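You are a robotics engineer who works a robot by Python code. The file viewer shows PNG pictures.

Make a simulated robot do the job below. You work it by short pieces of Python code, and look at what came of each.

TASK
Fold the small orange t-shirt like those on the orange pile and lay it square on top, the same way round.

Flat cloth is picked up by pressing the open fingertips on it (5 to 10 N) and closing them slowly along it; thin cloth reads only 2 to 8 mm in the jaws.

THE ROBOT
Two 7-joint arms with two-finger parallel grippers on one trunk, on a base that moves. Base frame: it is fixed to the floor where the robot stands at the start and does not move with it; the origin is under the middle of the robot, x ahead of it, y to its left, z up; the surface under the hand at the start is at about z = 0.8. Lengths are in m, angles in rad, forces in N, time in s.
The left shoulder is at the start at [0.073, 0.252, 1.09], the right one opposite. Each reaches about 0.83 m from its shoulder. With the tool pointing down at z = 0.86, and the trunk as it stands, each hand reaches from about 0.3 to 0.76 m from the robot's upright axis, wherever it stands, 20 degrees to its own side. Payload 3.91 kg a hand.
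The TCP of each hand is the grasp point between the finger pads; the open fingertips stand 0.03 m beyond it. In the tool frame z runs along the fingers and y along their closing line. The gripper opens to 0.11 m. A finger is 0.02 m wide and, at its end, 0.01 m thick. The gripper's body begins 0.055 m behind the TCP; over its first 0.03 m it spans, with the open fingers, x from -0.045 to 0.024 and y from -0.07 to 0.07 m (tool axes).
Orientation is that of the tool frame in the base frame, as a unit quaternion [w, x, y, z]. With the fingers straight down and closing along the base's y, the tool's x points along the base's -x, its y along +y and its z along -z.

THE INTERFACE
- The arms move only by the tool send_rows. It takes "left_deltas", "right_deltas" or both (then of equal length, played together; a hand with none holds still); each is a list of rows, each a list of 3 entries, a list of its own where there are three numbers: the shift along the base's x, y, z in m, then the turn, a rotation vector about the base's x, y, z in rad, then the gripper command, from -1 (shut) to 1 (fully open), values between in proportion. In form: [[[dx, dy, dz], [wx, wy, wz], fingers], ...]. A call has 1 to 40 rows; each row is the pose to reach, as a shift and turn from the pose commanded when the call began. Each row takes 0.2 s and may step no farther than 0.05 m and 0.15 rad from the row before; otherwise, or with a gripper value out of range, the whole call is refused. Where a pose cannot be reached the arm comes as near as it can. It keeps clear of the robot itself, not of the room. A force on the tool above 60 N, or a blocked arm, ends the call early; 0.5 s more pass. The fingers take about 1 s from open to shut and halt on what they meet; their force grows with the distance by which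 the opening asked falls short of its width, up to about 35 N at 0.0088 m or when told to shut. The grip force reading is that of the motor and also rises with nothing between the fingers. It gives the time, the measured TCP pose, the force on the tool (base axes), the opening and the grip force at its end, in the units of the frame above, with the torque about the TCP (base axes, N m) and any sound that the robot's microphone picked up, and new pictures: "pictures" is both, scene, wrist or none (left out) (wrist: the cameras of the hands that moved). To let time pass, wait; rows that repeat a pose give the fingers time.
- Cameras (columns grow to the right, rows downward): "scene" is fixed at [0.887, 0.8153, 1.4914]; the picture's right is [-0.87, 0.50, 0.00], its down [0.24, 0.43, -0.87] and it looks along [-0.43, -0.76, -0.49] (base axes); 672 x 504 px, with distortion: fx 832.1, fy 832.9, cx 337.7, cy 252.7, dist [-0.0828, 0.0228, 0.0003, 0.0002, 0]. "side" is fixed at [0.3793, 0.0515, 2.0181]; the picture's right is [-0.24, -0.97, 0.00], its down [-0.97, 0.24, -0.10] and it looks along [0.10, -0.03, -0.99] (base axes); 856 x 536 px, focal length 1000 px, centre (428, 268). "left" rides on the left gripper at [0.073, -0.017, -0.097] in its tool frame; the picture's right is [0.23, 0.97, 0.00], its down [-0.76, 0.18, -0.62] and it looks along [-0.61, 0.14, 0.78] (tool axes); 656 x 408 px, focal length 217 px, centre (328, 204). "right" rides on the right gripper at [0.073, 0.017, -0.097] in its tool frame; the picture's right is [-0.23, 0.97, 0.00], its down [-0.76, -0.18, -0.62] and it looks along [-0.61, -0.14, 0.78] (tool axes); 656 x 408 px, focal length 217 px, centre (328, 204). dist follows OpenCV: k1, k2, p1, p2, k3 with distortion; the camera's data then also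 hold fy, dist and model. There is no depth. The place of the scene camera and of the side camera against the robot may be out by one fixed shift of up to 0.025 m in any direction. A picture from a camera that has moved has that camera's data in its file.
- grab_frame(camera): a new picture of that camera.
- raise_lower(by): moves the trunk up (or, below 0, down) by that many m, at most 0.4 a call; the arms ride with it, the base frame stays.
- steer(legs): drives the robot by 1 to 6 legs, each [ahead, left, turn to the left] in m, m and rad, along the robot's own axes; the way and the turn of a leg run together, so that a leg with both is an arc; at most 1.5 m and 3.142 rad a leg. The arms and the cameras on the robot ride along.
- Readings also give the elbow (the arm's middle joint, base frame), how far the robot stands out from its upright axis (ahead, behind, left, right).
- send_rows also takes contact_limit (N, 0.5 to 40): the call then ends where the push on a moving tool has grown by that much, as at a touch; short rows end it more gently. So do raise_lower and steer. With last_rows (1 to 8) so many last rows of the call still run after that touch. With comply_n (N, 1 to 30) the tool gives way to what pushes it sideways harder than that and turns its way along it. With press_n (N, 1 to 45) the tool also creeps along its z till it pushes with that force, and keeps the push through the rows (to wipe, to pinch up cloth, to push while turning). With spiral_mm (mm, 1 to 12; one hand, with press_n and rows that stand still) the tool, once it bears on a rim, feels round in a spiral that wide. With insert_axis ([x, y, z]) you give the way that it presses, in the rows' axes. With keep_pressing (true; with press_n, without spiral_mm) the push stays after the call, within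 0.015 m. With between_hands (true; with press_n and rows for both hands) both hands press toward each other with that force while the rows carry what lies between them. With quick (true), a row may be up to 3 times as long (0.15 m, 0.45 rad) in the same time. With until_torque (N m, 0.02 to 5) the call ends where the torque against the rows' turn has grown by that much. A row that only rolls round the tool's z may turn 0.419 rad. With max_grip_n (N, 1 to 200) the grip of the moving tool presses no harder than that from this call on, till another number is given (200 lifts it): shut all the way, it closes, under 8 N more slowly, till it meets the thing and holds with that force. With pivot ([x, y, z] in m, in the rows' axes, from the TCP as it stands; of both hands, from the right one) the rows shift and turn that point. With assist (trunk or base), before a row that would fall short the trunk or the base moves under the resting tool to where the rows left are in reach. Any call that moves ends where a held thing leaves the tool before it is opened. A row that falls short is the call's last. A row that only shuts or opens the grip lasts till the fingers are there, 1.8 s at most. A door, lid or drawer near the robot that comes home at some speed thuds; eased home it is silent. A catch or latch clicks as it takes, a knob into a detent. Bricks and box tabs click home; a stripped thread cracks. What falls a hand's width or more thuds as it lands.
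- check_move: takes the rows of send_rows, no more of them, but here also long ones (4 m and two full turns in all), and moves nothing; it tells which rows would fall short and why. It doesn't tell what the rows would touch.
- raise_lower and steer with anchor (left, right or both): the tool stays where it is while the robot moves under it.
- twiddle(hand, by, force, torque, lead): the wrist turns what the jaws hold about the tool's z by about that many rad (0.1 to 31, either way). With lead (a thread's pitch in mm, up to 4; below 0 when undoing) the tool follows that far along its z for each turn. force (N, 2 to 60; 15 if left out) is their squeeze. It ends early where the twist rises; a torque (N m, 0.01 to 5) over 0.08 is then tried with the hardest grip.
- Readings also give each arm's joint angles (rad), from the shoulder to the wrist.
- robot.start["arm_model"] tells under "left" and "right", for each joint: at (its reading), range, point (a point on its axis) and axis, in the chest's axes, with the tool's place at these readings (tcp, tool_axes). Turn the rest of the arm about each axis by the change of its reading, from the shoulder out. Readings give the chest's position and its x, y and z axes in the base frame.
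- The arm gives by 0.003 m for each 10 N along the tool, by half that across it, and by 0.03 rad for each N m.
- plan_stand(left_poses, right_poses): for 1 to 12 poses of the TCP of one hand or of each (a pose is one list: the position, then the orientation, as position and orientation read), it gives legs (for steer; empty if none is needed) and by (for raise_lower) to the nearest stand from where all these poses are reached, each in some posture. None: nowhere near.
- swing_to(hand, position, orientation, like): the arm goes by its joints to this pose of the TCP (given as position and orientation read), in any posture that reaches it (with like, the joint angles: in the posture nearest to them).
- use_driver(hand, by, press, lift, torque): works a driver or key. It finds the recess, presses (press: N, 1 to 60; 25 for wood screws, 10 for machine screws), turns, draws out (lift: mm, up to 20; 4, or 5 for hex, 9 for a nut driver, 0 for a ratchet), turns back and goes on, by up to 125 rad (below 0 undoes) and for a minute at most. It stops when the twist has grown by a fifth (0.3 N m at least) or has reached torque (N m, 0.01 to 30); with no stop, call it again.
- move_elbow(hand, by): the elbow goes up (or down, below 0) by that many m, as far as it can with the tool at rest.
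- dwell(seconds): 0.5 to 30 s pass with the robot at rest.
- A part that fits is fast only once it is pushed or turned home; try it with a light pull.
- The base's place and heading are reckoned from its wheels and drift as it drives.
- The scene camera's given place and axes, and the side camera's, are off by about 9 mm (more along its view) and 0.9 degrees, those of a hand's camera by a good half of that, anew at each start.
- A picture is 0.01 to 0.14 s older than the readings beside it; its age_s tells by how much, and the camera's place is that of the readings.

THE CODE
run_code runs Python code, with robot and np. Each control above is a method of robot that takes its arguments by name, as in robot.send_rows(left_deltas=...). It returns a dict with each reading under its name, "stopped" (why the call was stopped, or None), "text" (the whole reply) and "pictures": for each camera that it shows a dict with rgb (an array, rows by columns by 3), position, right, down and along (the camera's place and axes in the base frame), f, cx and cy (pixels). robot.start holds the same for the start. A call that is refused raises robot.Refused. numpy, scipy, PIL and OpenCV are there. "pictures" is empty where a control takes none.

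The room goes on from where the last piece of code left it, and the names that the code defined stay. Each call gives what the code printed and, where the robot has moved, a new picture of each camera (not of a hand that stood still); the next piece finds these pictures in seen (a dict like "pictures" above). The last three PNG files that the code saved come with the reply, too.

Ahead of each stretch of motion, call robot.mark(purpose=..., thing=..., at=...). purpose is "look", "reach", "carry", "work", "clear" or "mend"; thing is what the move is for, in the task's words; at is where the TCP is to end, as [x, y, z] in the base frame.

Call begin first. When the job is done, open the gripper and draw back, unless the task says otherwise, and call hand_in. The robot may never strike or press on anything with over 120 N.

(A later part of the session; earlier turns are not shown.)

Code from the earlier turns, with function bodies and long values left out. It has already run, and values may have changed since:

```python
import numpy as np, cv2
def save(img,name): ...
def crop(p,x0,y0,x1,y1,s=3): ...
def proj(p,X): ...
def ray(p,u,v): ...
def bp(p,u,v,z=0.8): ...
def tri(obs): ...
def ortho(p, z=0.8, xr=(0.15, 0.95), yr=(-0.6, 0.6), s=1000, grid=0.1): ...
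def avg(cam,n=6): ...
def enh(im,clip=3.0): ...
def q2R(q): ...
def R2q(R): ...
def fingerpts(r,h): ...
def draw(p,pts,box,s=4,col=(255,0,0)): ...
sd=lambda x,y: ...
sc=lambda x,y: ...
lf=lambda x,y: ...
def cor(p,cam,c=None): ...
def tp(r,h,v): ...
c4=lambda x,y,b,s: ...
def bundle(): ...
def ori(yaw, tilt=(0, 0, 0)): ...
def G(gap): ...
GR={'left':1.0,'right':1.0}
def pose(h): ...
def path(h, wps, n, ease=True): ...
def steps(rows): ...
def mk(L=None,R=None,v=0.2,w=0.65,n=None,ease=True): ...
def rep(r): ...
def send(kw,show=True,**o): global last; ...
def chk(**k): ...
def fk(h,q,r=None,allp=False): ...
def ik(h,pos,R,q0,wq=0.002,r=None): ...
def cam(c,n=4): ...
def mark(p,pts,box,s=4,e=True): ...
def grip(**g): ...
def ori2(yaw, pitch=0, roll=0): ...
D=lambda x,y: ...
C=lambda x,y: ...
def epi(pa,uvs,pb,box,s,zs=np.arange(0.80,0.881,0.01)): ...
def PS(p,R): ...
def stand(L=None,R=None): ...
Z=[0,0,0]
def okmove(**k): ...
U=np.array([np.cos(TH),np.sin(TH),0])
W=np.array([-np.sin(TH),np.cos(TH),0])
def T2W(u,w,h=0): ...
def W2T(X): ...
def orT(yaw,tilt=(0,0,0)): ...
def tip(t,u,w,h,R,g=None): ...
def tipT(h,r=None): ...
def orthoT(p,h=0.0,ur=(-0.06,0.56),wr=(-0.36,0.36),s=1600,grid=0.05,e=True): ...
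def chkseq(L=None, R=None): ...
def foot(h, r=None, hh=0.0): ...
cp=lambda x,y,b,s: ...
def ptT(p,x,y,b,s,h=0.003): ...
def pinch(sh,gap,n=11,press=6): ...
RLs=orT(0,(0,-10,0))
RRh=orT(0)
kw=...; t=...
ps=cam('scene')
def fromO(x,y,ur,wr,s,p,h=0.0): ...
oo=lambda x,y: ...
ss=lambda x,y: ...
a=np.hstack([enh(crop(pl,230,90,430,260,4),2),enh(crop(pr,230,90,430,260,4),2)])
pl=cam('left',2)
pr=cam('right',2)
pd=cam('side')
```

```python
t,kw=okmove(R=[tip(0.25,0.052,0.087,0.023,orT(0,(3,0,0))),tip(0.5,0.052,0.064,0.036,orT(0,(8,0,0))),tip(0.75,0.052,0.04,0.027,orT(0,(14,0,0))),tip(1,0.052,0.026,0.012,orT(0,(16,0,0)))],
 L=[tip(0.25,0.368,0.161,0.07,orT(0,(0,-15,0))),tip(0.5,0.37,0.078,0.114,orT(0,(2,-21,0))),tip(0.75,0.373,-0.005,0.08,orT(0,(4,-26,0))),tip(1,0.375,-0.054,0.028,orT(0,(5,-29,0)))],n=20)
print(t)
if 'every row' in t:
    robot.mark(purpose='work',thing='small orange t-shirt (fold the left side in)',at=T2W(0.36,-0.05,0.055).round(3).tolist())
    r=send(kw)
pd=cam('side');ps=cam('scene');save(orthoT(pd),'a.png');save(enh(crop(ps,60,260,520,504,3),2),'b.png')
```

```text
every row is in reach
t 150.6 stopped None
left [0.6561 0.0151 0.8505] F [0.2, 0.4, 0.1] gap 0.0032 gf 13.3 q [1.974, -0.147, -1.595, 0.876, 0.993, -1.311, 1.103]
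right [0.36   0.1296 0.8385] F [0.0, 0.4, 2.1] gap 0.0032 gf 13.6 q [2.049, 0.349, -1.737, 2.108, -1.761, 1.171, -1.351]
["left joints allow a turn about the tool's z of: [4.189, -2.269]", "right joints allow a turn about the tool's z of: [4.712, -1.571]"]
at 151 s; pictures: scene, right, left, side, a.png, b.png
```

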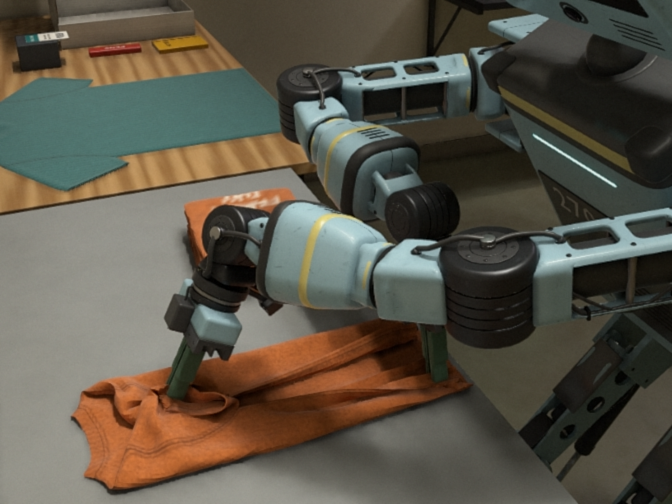

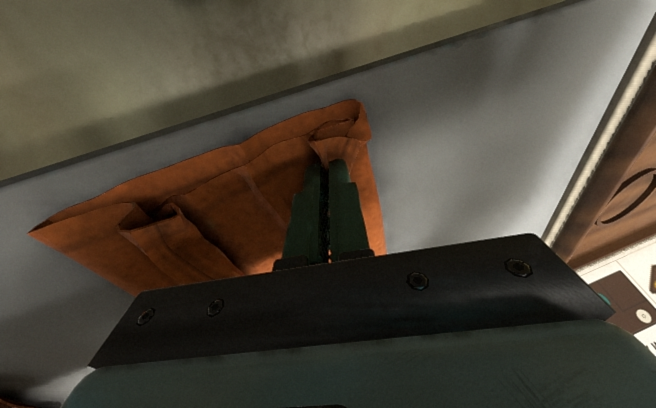

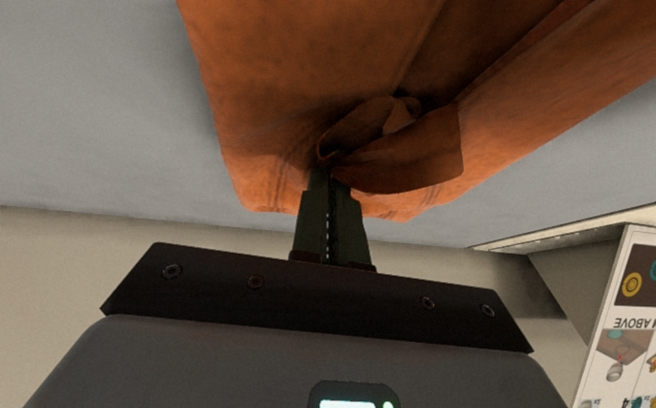

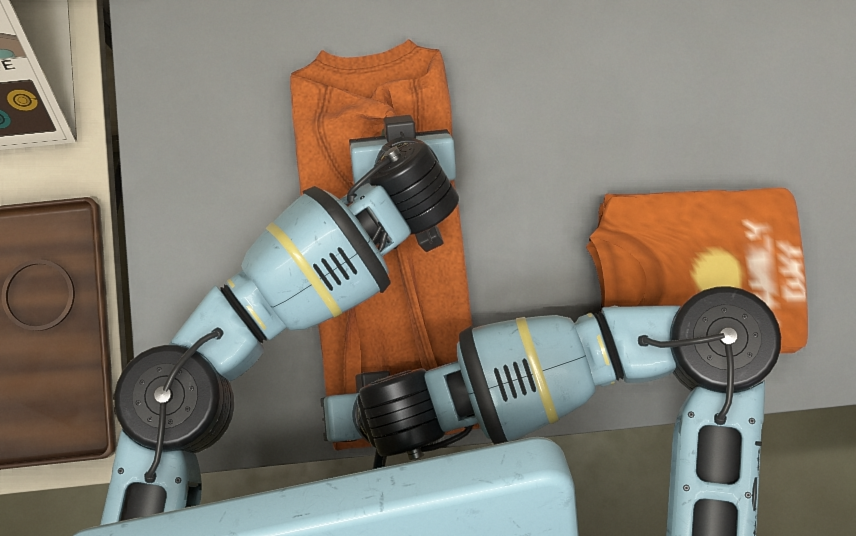

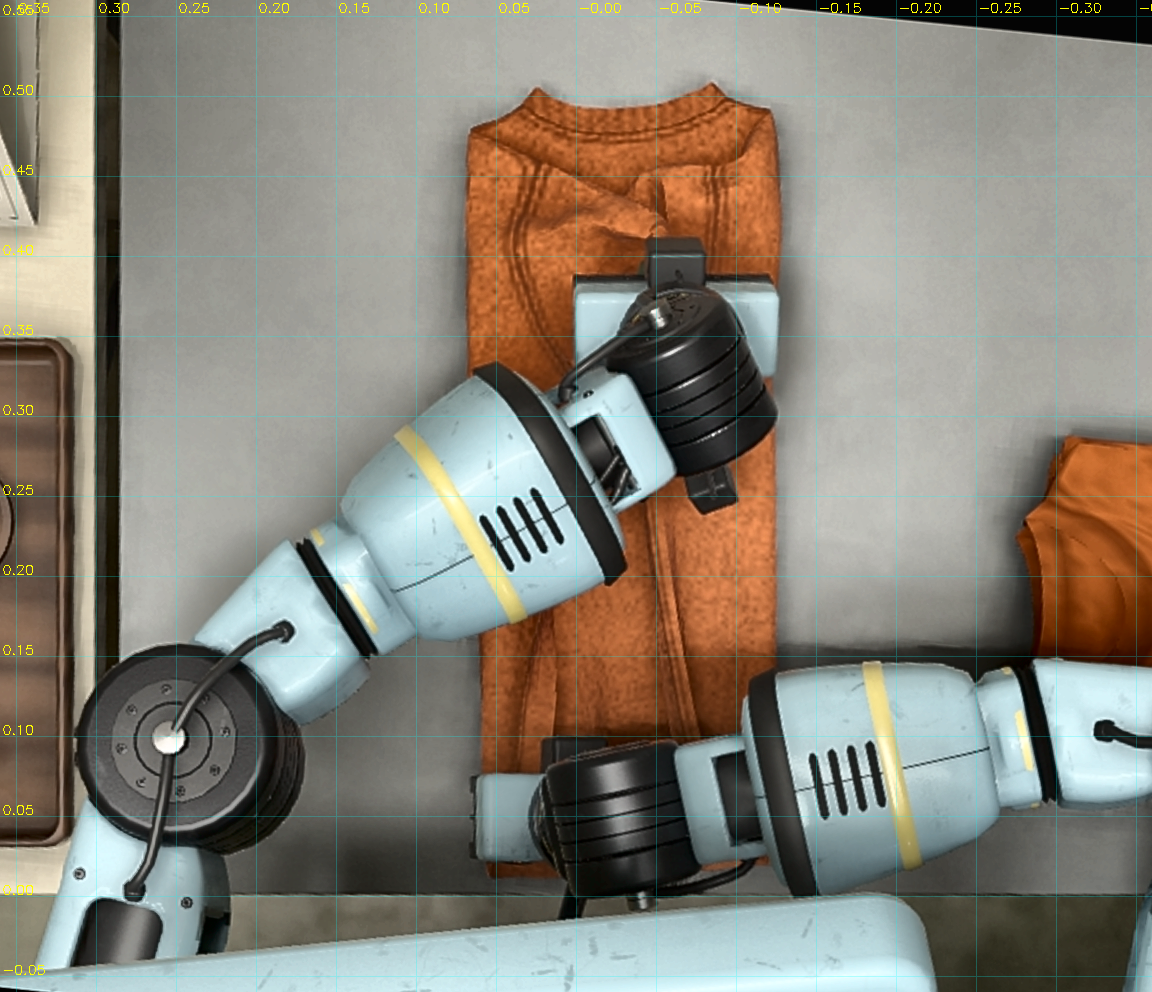

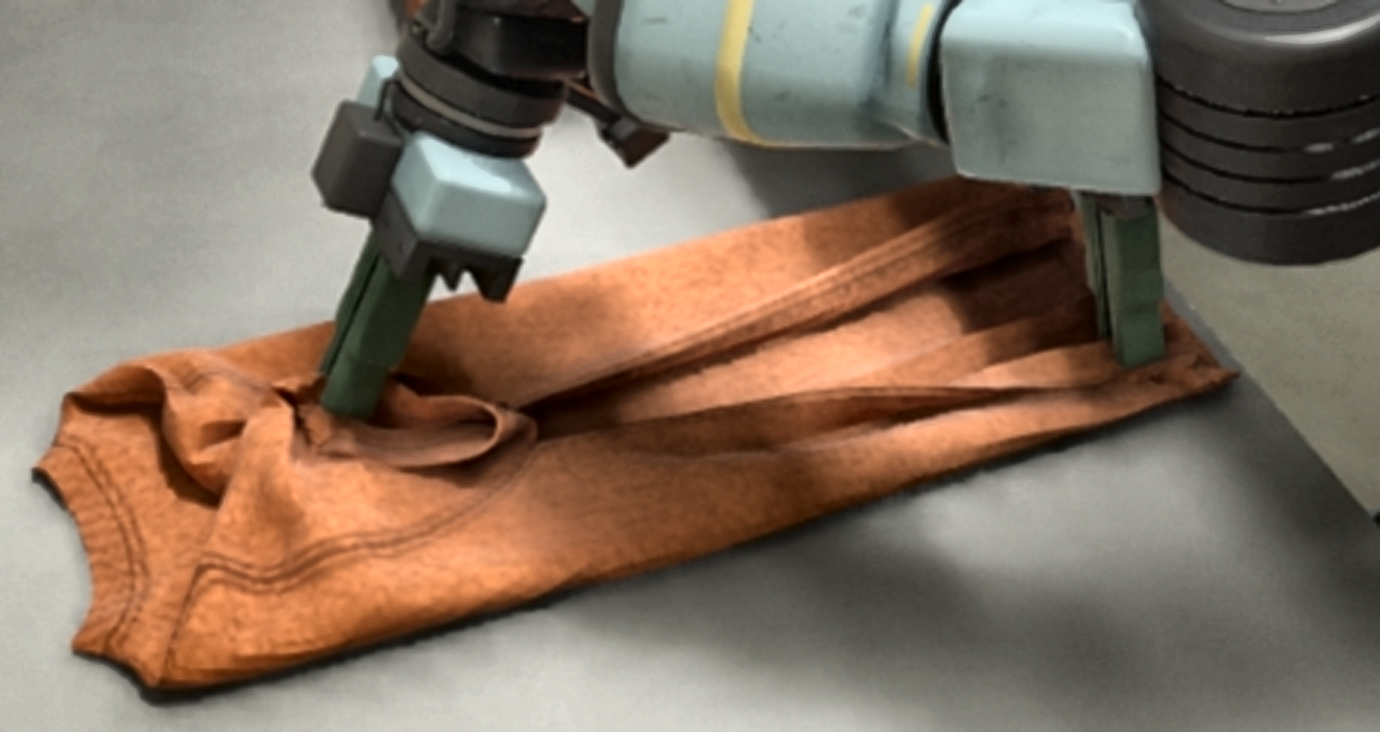

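```python
robot.mark(purpose='clear',thing='small orange t-shirt (left side)',at=T2W(0.35,-0.06,0.10).round(3).tolist())
kw=mk(R=[tip(0.35,0.052,0.018,0.012,orT(0,(6,0,0)),G(.02)),tip(0.75,0.052,-0.012,0.011,orT(0,(0,0,0)),G(.022)),tip(1,0.054,-0.022,0.045,orT(0),G(.024))],
      L=[tip(0.35,0.375,-0.062,0.027,orT(0,(4,-29,0)),G(.02)),tip(0.75,0.372,-0.088,0.027,orT(0,(4,-30,0)),G(.022)),tip(1,0.36,-0.08,0.065,orT(0,(4,-29,0)),G(.024))],n=11,ease=False)
t=robot.check_move(**kw)['text'];print(t)
if 'every row' in t: r=send(kw)
ps=cam('scene');pl=cam('left');pr=cam('right');save(enh(crop(ps,60,300,480,504,3),2),'a.png');save(enh(crop(pl,200,0,560,240,3),2),'b.png');save(enh(crop(pr,60,60,460,300,3),3),'c.png')
```

```text
every row is in reach
t 153.6 stopped None
left [ 0.6365 -0.0072  0.8916] F [0.5, 0.0, 0.1] gap 0.0232 gf 0.1 q [2.037, -0.178, -1.574, 0.922, 1.016, -1.384, 1.157]
right [0.3562 0.0904 0.8751] F [0.0, 0.2, -0.1] gap 0.0232 gf 0.1 q [2.196, 0.314, -1.737, 2.108, -1.573, 1.401, -1.34]
["left joints allow a turn about the tool's z of: [4.189, -1.92]", "right joints allow a turn about the tool's z of: [4.363, -1.571]"]
at 154 s; pictures: scene, right, left, side, a.png, b.png, c.png
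```

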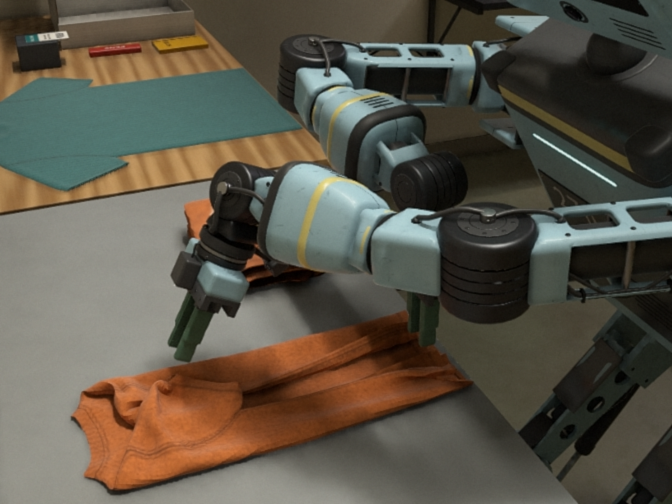

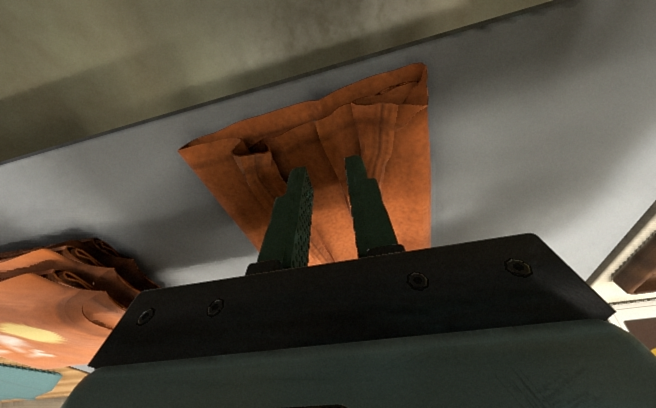

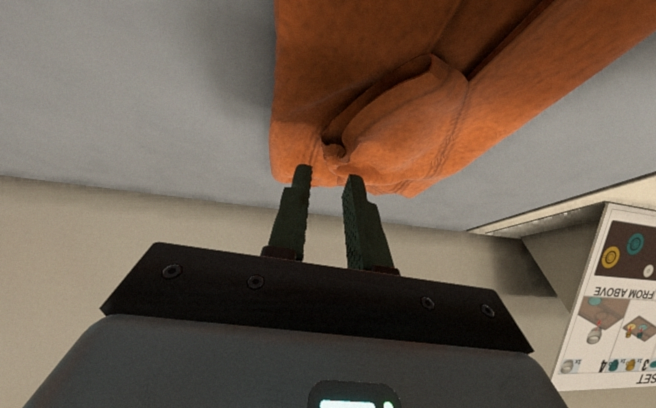

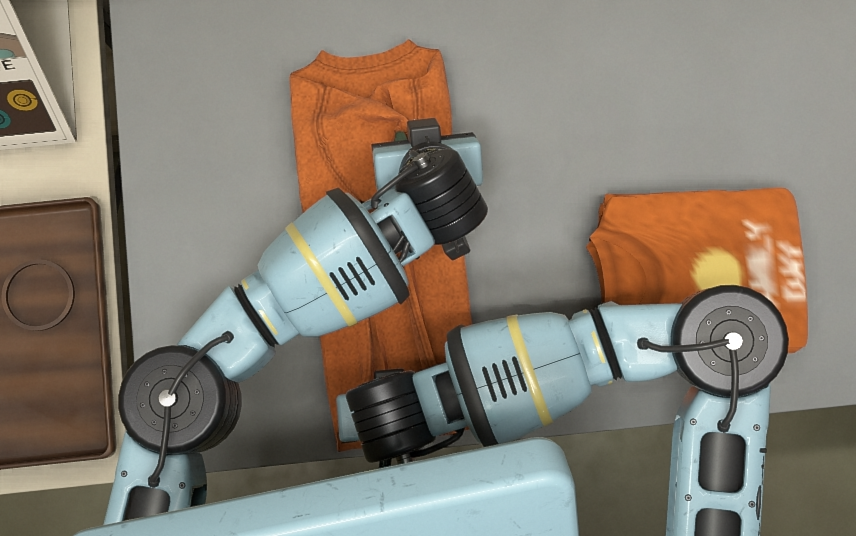

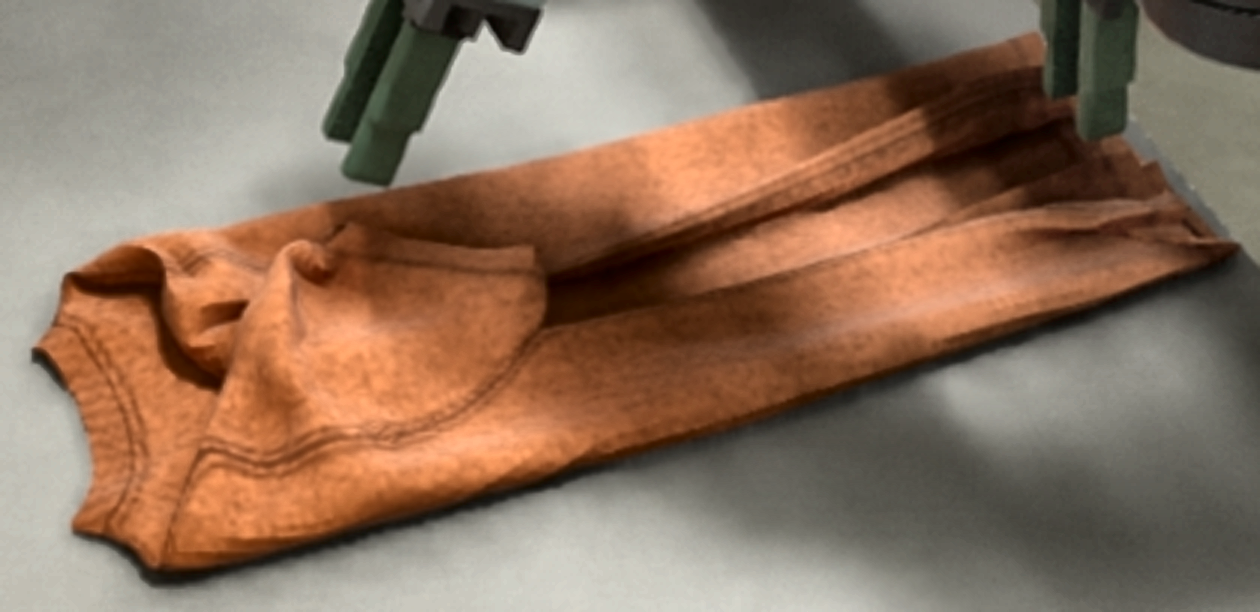

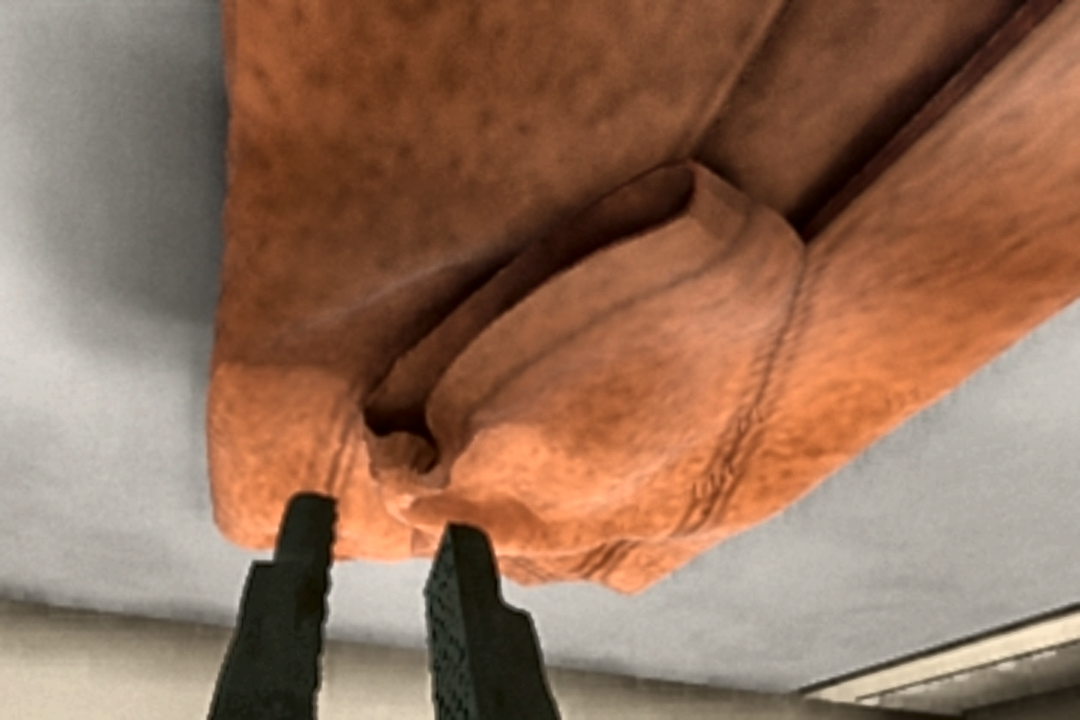

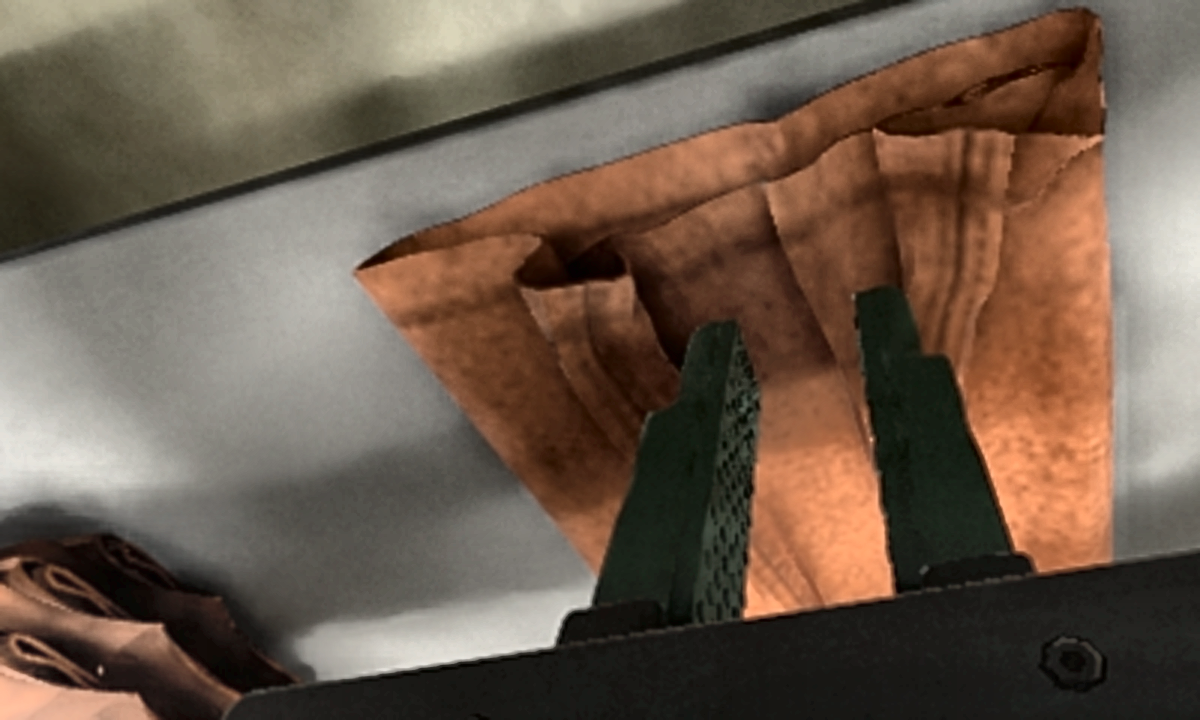

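```python
RLd=orT(-90,(-12,0,0));RRd=orT(-90,(12,0,0))
t,kw=okmove(L=[tip(0.45,0.27,0.04,0.10,orT(-40,(-3,-12,0))),tip(1,0.09,0.036,0.035,RLd,G(.012))],R=[tip(0.45,0.07,-0.10,0.06,orT(-40,(8,0,0))),tip(1,0.09,-0.111,0.035,RRd,G(.012))],v=0.18)
print(t)
if 'every row' in t:
    robot.mark(purpose='reach',thing='small orange t-shirt (hem corners)',at=T2W(0.09,0.036,0.035).round(3).tolist())
    r=send(kw)
pd=cam('side');ps=cam('scene');pl=cam('left');pr=cam('right')
save(orthoT(pd,ur=(-0.02,0.53),wr=(-0.22,0.16),s=2200,grid=0.02),'a.png');save(enh(crop(ps,60,300,480,504,3),2),'b.png')
save(np.hstack([mark(pl,foot('left'),(180,40,480,260),3),mark(pr,foot('right'),(180,40,480,260),3)]),'c.png')
```

```text
every row is in reach
t 157.1 stopped None
left [0.4011 0.1502 0.8638] F [0.0, 0.0, 0.3] gap 0.0125 gf 0.1 q [1.946, 0.511, -1.527, 2.101, 1.435, -1.407, 0.01]
right [ 0.3804 -0.0078  0.8637] F [0.0, 0.1, 0.1] gap 0.0132 gf 0.1 q [2.128, 0.745, -1.73, 2.206, -1.613, 1.236, -0.113]
["left joints allow a turn about the tool's z of: [2.967, -2.967]", "right joints allow a turn about the tool's z of: [3.142, -2.793]"]
at 157 s; pictures: scene, right, left, side, a.png, b.png, c.png
```

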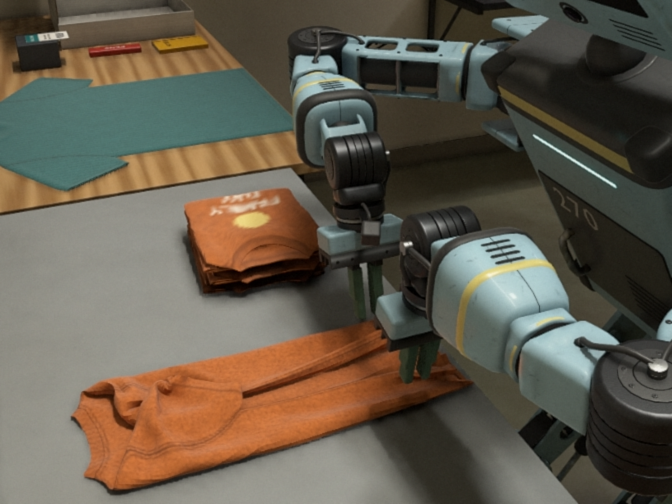

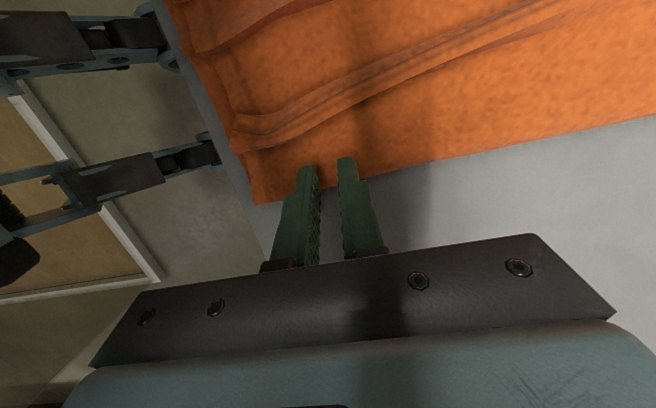

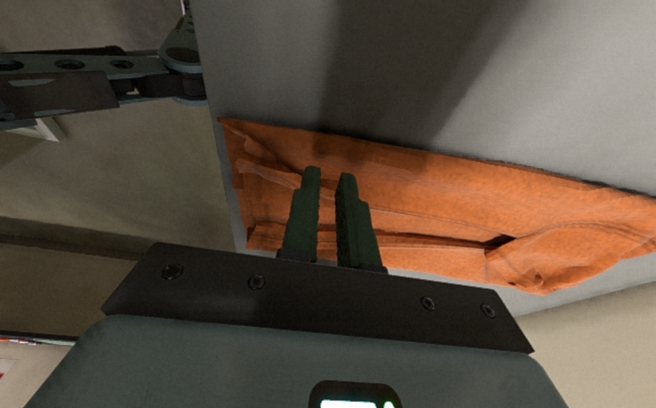

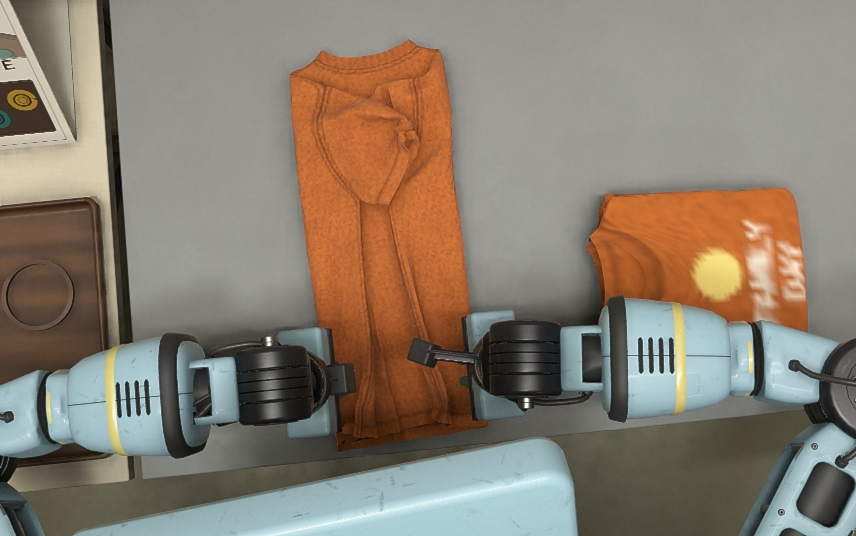

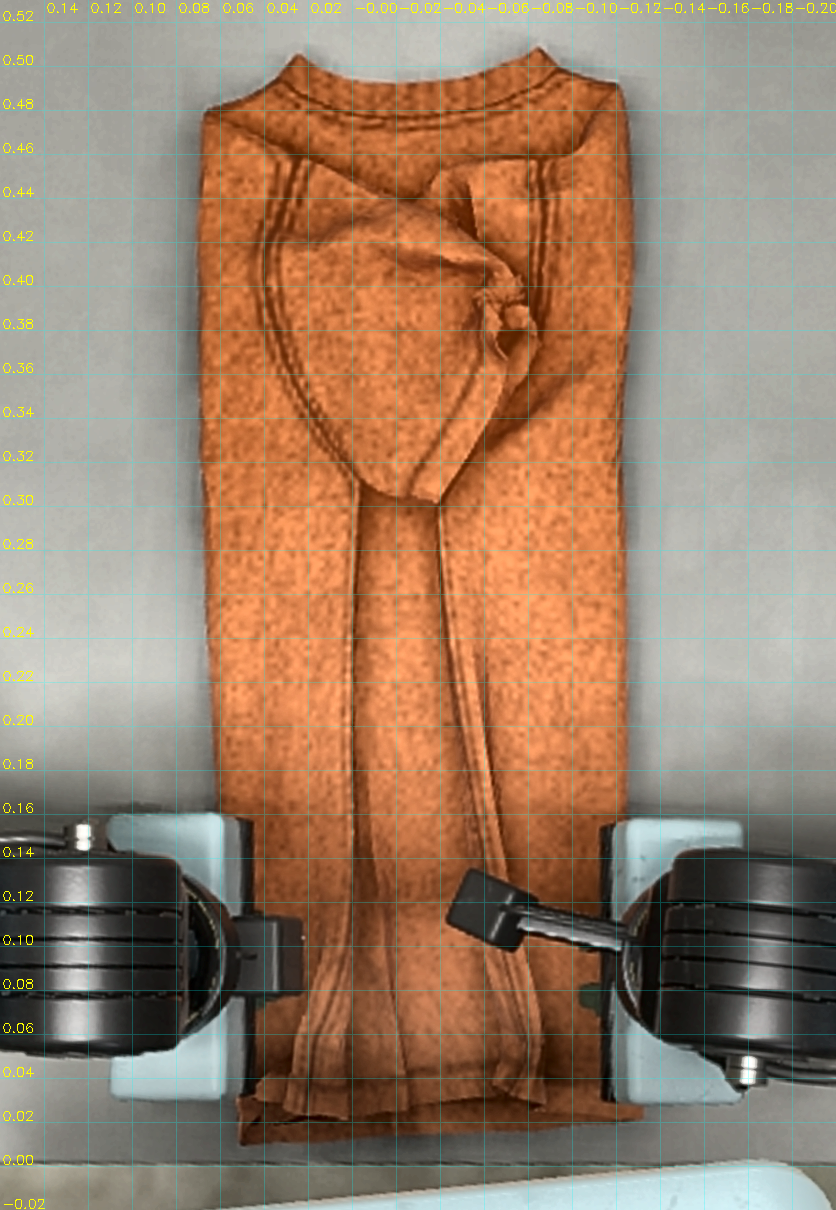

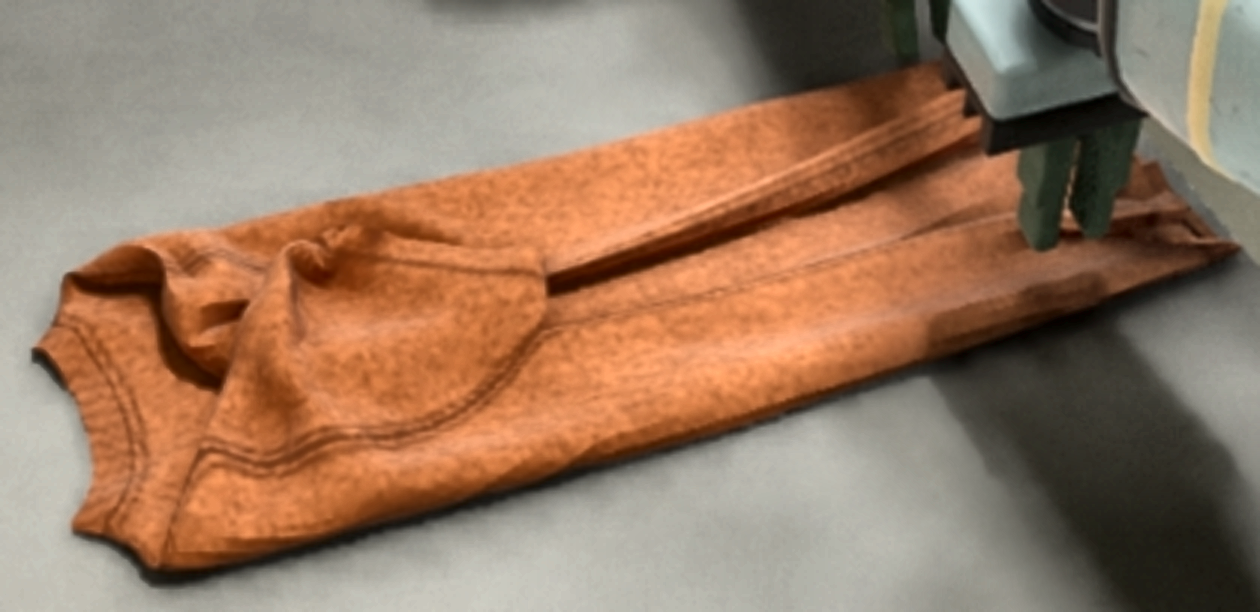

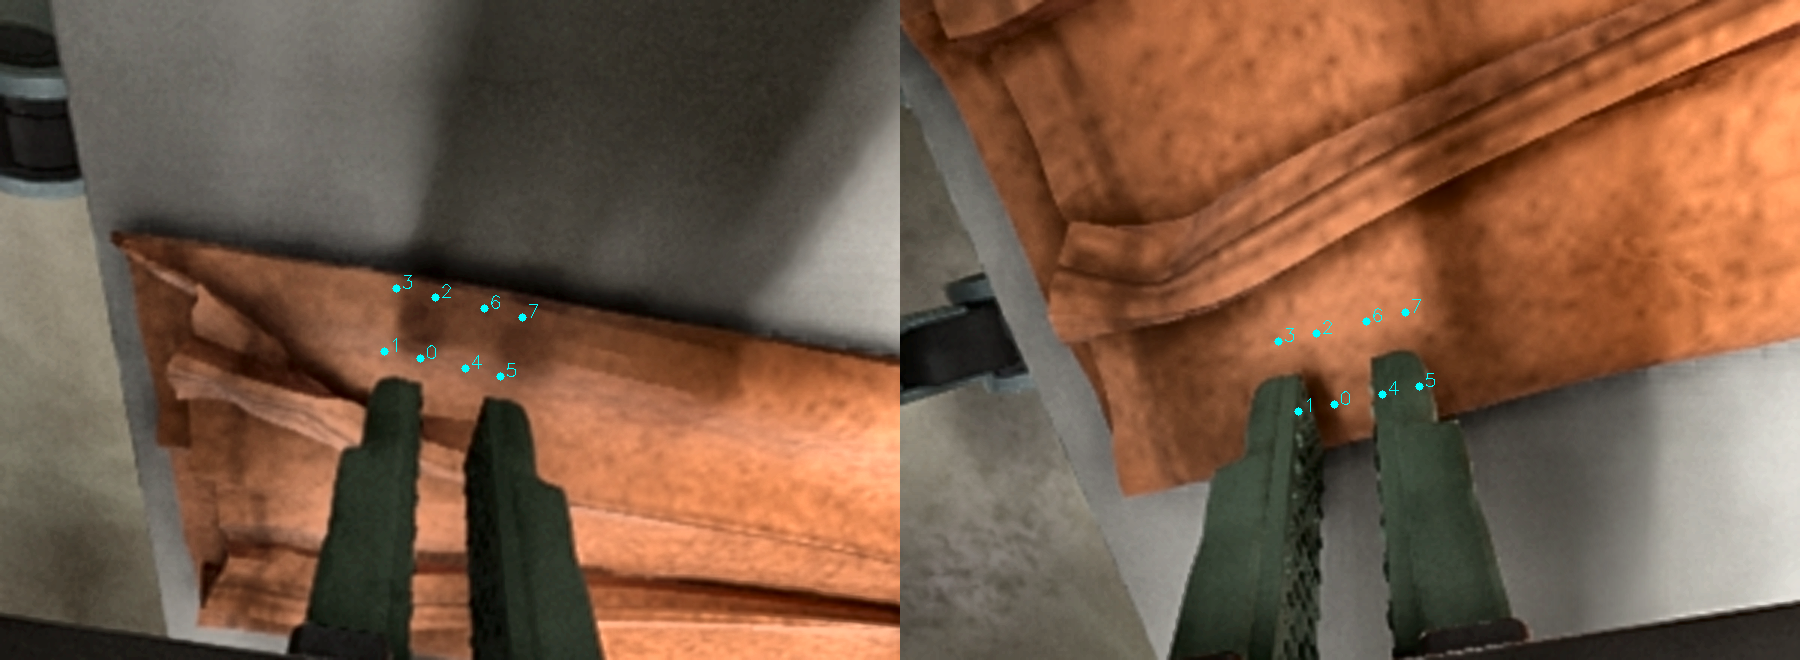

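```python
robot.mark(purpose='work',thing='small orange t-shirt (slide the hem over the table edge)',at=T2W(0.04,0.036,0.034).round(3).tolist())
r=send(mk(L=[tip(1,0.09,0.037,0.008,RLd)],R=[tip(1,0.09,-0.111,0.008,RRd)],v=0.07),show=False)
d=-0.05*U
rows=lambda h:[[Z,Z,GR[h]]]*3+[[(d*(0.5*i/7+0.5*(3*(i/7)**2-2*(i/7)**3))).tolist(),Z,GR[h]] for i in range(1,8)]
r=send({h+'_deltas':rows(h) for h in('left','right')},press_n=3)
print(tipT('left'),tipT('right'))
pd=cam('side');pl=cam('left');pr=cam('right')
save(orthoT(pd,ur=(-0.06,0.50),wr=(-0.22,0.16),s=2000,grid=0.02),'a.png')
save(np.hstack([enh(crop(pl,150,40,450,260,3),2),enh(crop(pr,150,40,450,260,3),2)]),'c.png')
```

```text
t 160.8 stopped None
left [0.3512 0.1568 0.8339] F [1.1, 0.1, 3.4] gap 0.0115 gf 0.1 q [1.876, 0.52, -1.592, 2.25, 1.297, -1.377, 0.159]
right [ 3.292e-01 -7.000e-04  8.352e-01] F [0.9, -0.1, 2.7] gap 0.0123 gf 0.1 q [2.047, 0.763, -1.772, 2.365, -1.785, 1.223, 0.058]
["left joints allow a turn about the tool's z of: [3.142, -3.142]", "right joints allow a turn about the tool's z of: [2.967, -3.142]"]
[0.04   0.0361 0.0046] [ 0.0392 -0.1103  0.0059]
at 164 s; pictures: scene, right, left, side, a.png, c.png
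```

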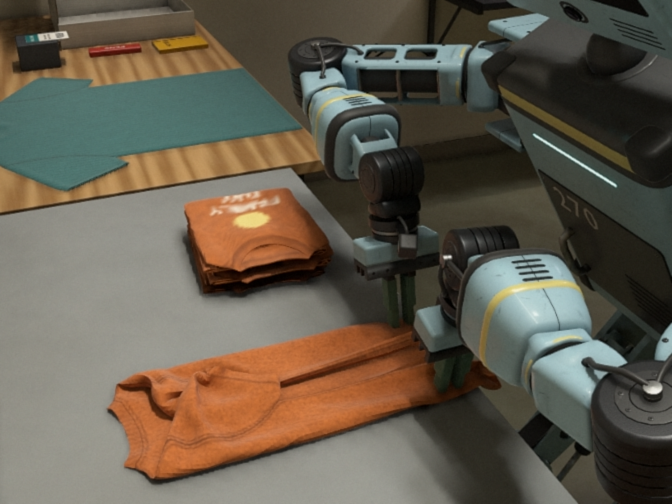

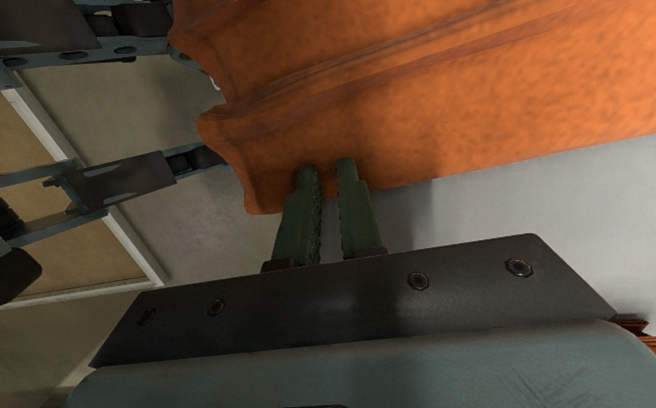

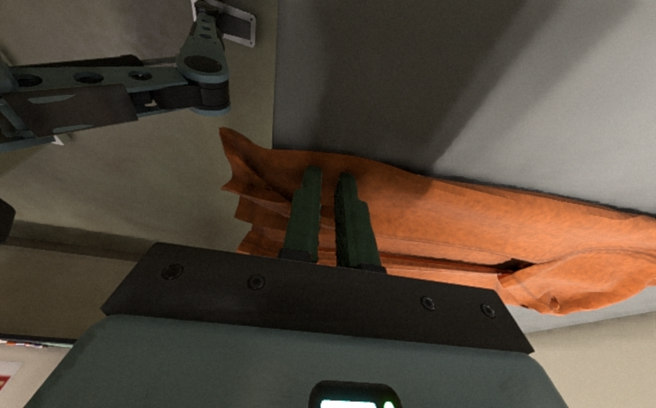

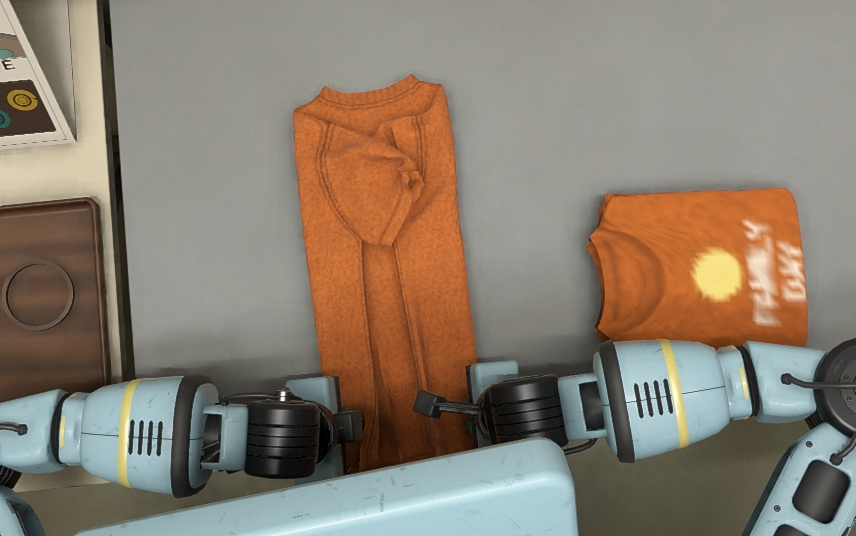

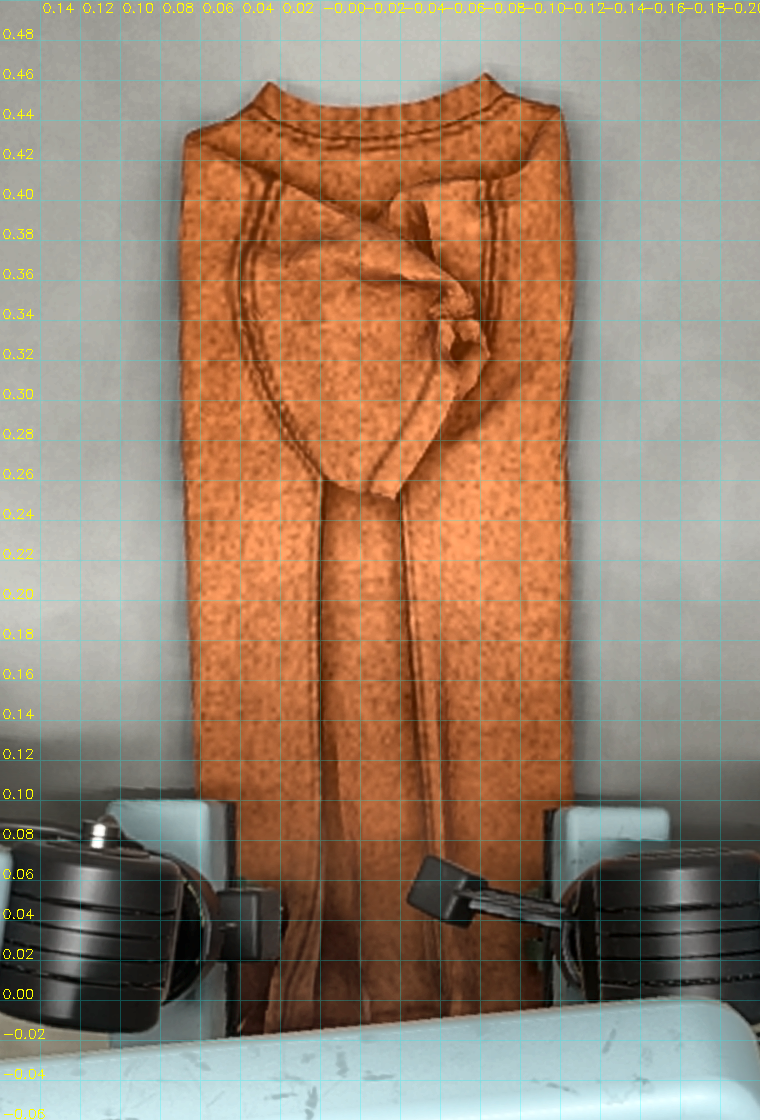

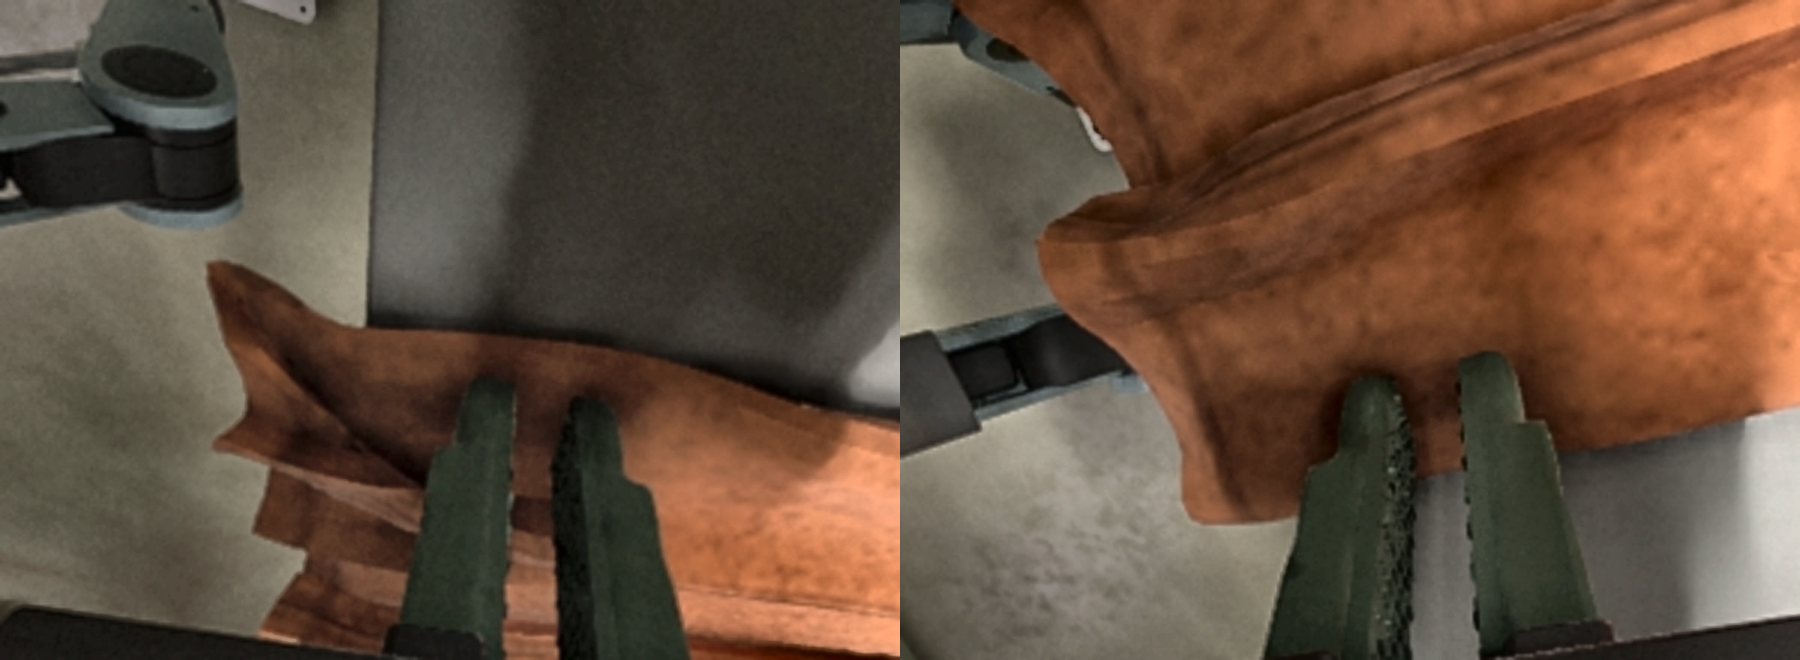

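```python
robot.mark(purpose='reach',thing='small orange t-shirt (both shoulders)',at=T2W(0.425,0.048,0.033).round(3).tolist())
RLc=orT(-90,(-12,2,0));RRc=orT(-90,(12,2,0))
t,kw=okmove(L=[tip(0.2,0.045,0.037,0.04,RLd),tip(0.6,0.19,0.045,0.075,RLd,G(.03)),tip(1,0.335,0.048,0.065,RLc,G(.03))],R=[tip(0.2,0.045,-0.11,0.04,RRd),tip(0.6,0.19,-0.11,0.075,RRd,G(.03)),tip(1,0.347,-0.108,0.065,RRc,G(.03))],v=0.18)
print(t)
if 'every row' in t:
    r=send(kw)
    last=robot.steer(legs=[[0.085,0,0]]);rep(last);print(W2T([*last['robot x, y, heading'][:2],.8]),tipT('left'),tipT('right'))
pl=cam('left');pr=cam('right');ps=cam('scene')
save(np.hstack([mark(pl,foot('left'),(200,40,430,240),4),mark(pr,foot('right'),(200,40,430,240),4)]),'c.png')
save(enh(crop(ps,90,290,540,504,3),2),'b.png')
```

```text
every row is in reach
t 167.6 stopped None
left [0.6468 0.1283 0.894 ] F [0.4, 0.1, 0.2] gap 0.0305 gf 0.0 q [2.026, 0.161, -1.428, 0.904, 1.611, -1.515, -0.841]
right [ 0.6356 -0.0395  0.8925] F [-0.1, -0.1, -0.1] gap 0.0305 gf 0.0 q [2.101, 0.284, -1.606, 0.935, -1.361, 1.443, -0.935]
["left joints allow a turn about the tool's z of: [2.094, -3.84]", "right joints allow a turn about the tool's z of: [4.014, -1.92]"]
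t 169.0 stopped None
left [0.7325 0.1165 0.8929] F [0.5, -0.2, 0.2] gap 0.0305 gf 0.1 q [2.025, 0.162, -1.429, 0.909, 1.609, -1.513, -0.838]
right [ 0.7211 -0.0519  0.8923] F [-0.2, 0.1, 0.0] gap 0.0305 gf 0.0 q [2.101, 0.286, -1.607, 0.939, -1.361, 1.442, -0.934]
[-0.22200734  0.00390421  0.        ] [0.422  0.0472 0.0636] [ 0.4333 -0.1087  0.063 ]
at 169 s; pictures: scene, right, left, side, c.png, b.png
```

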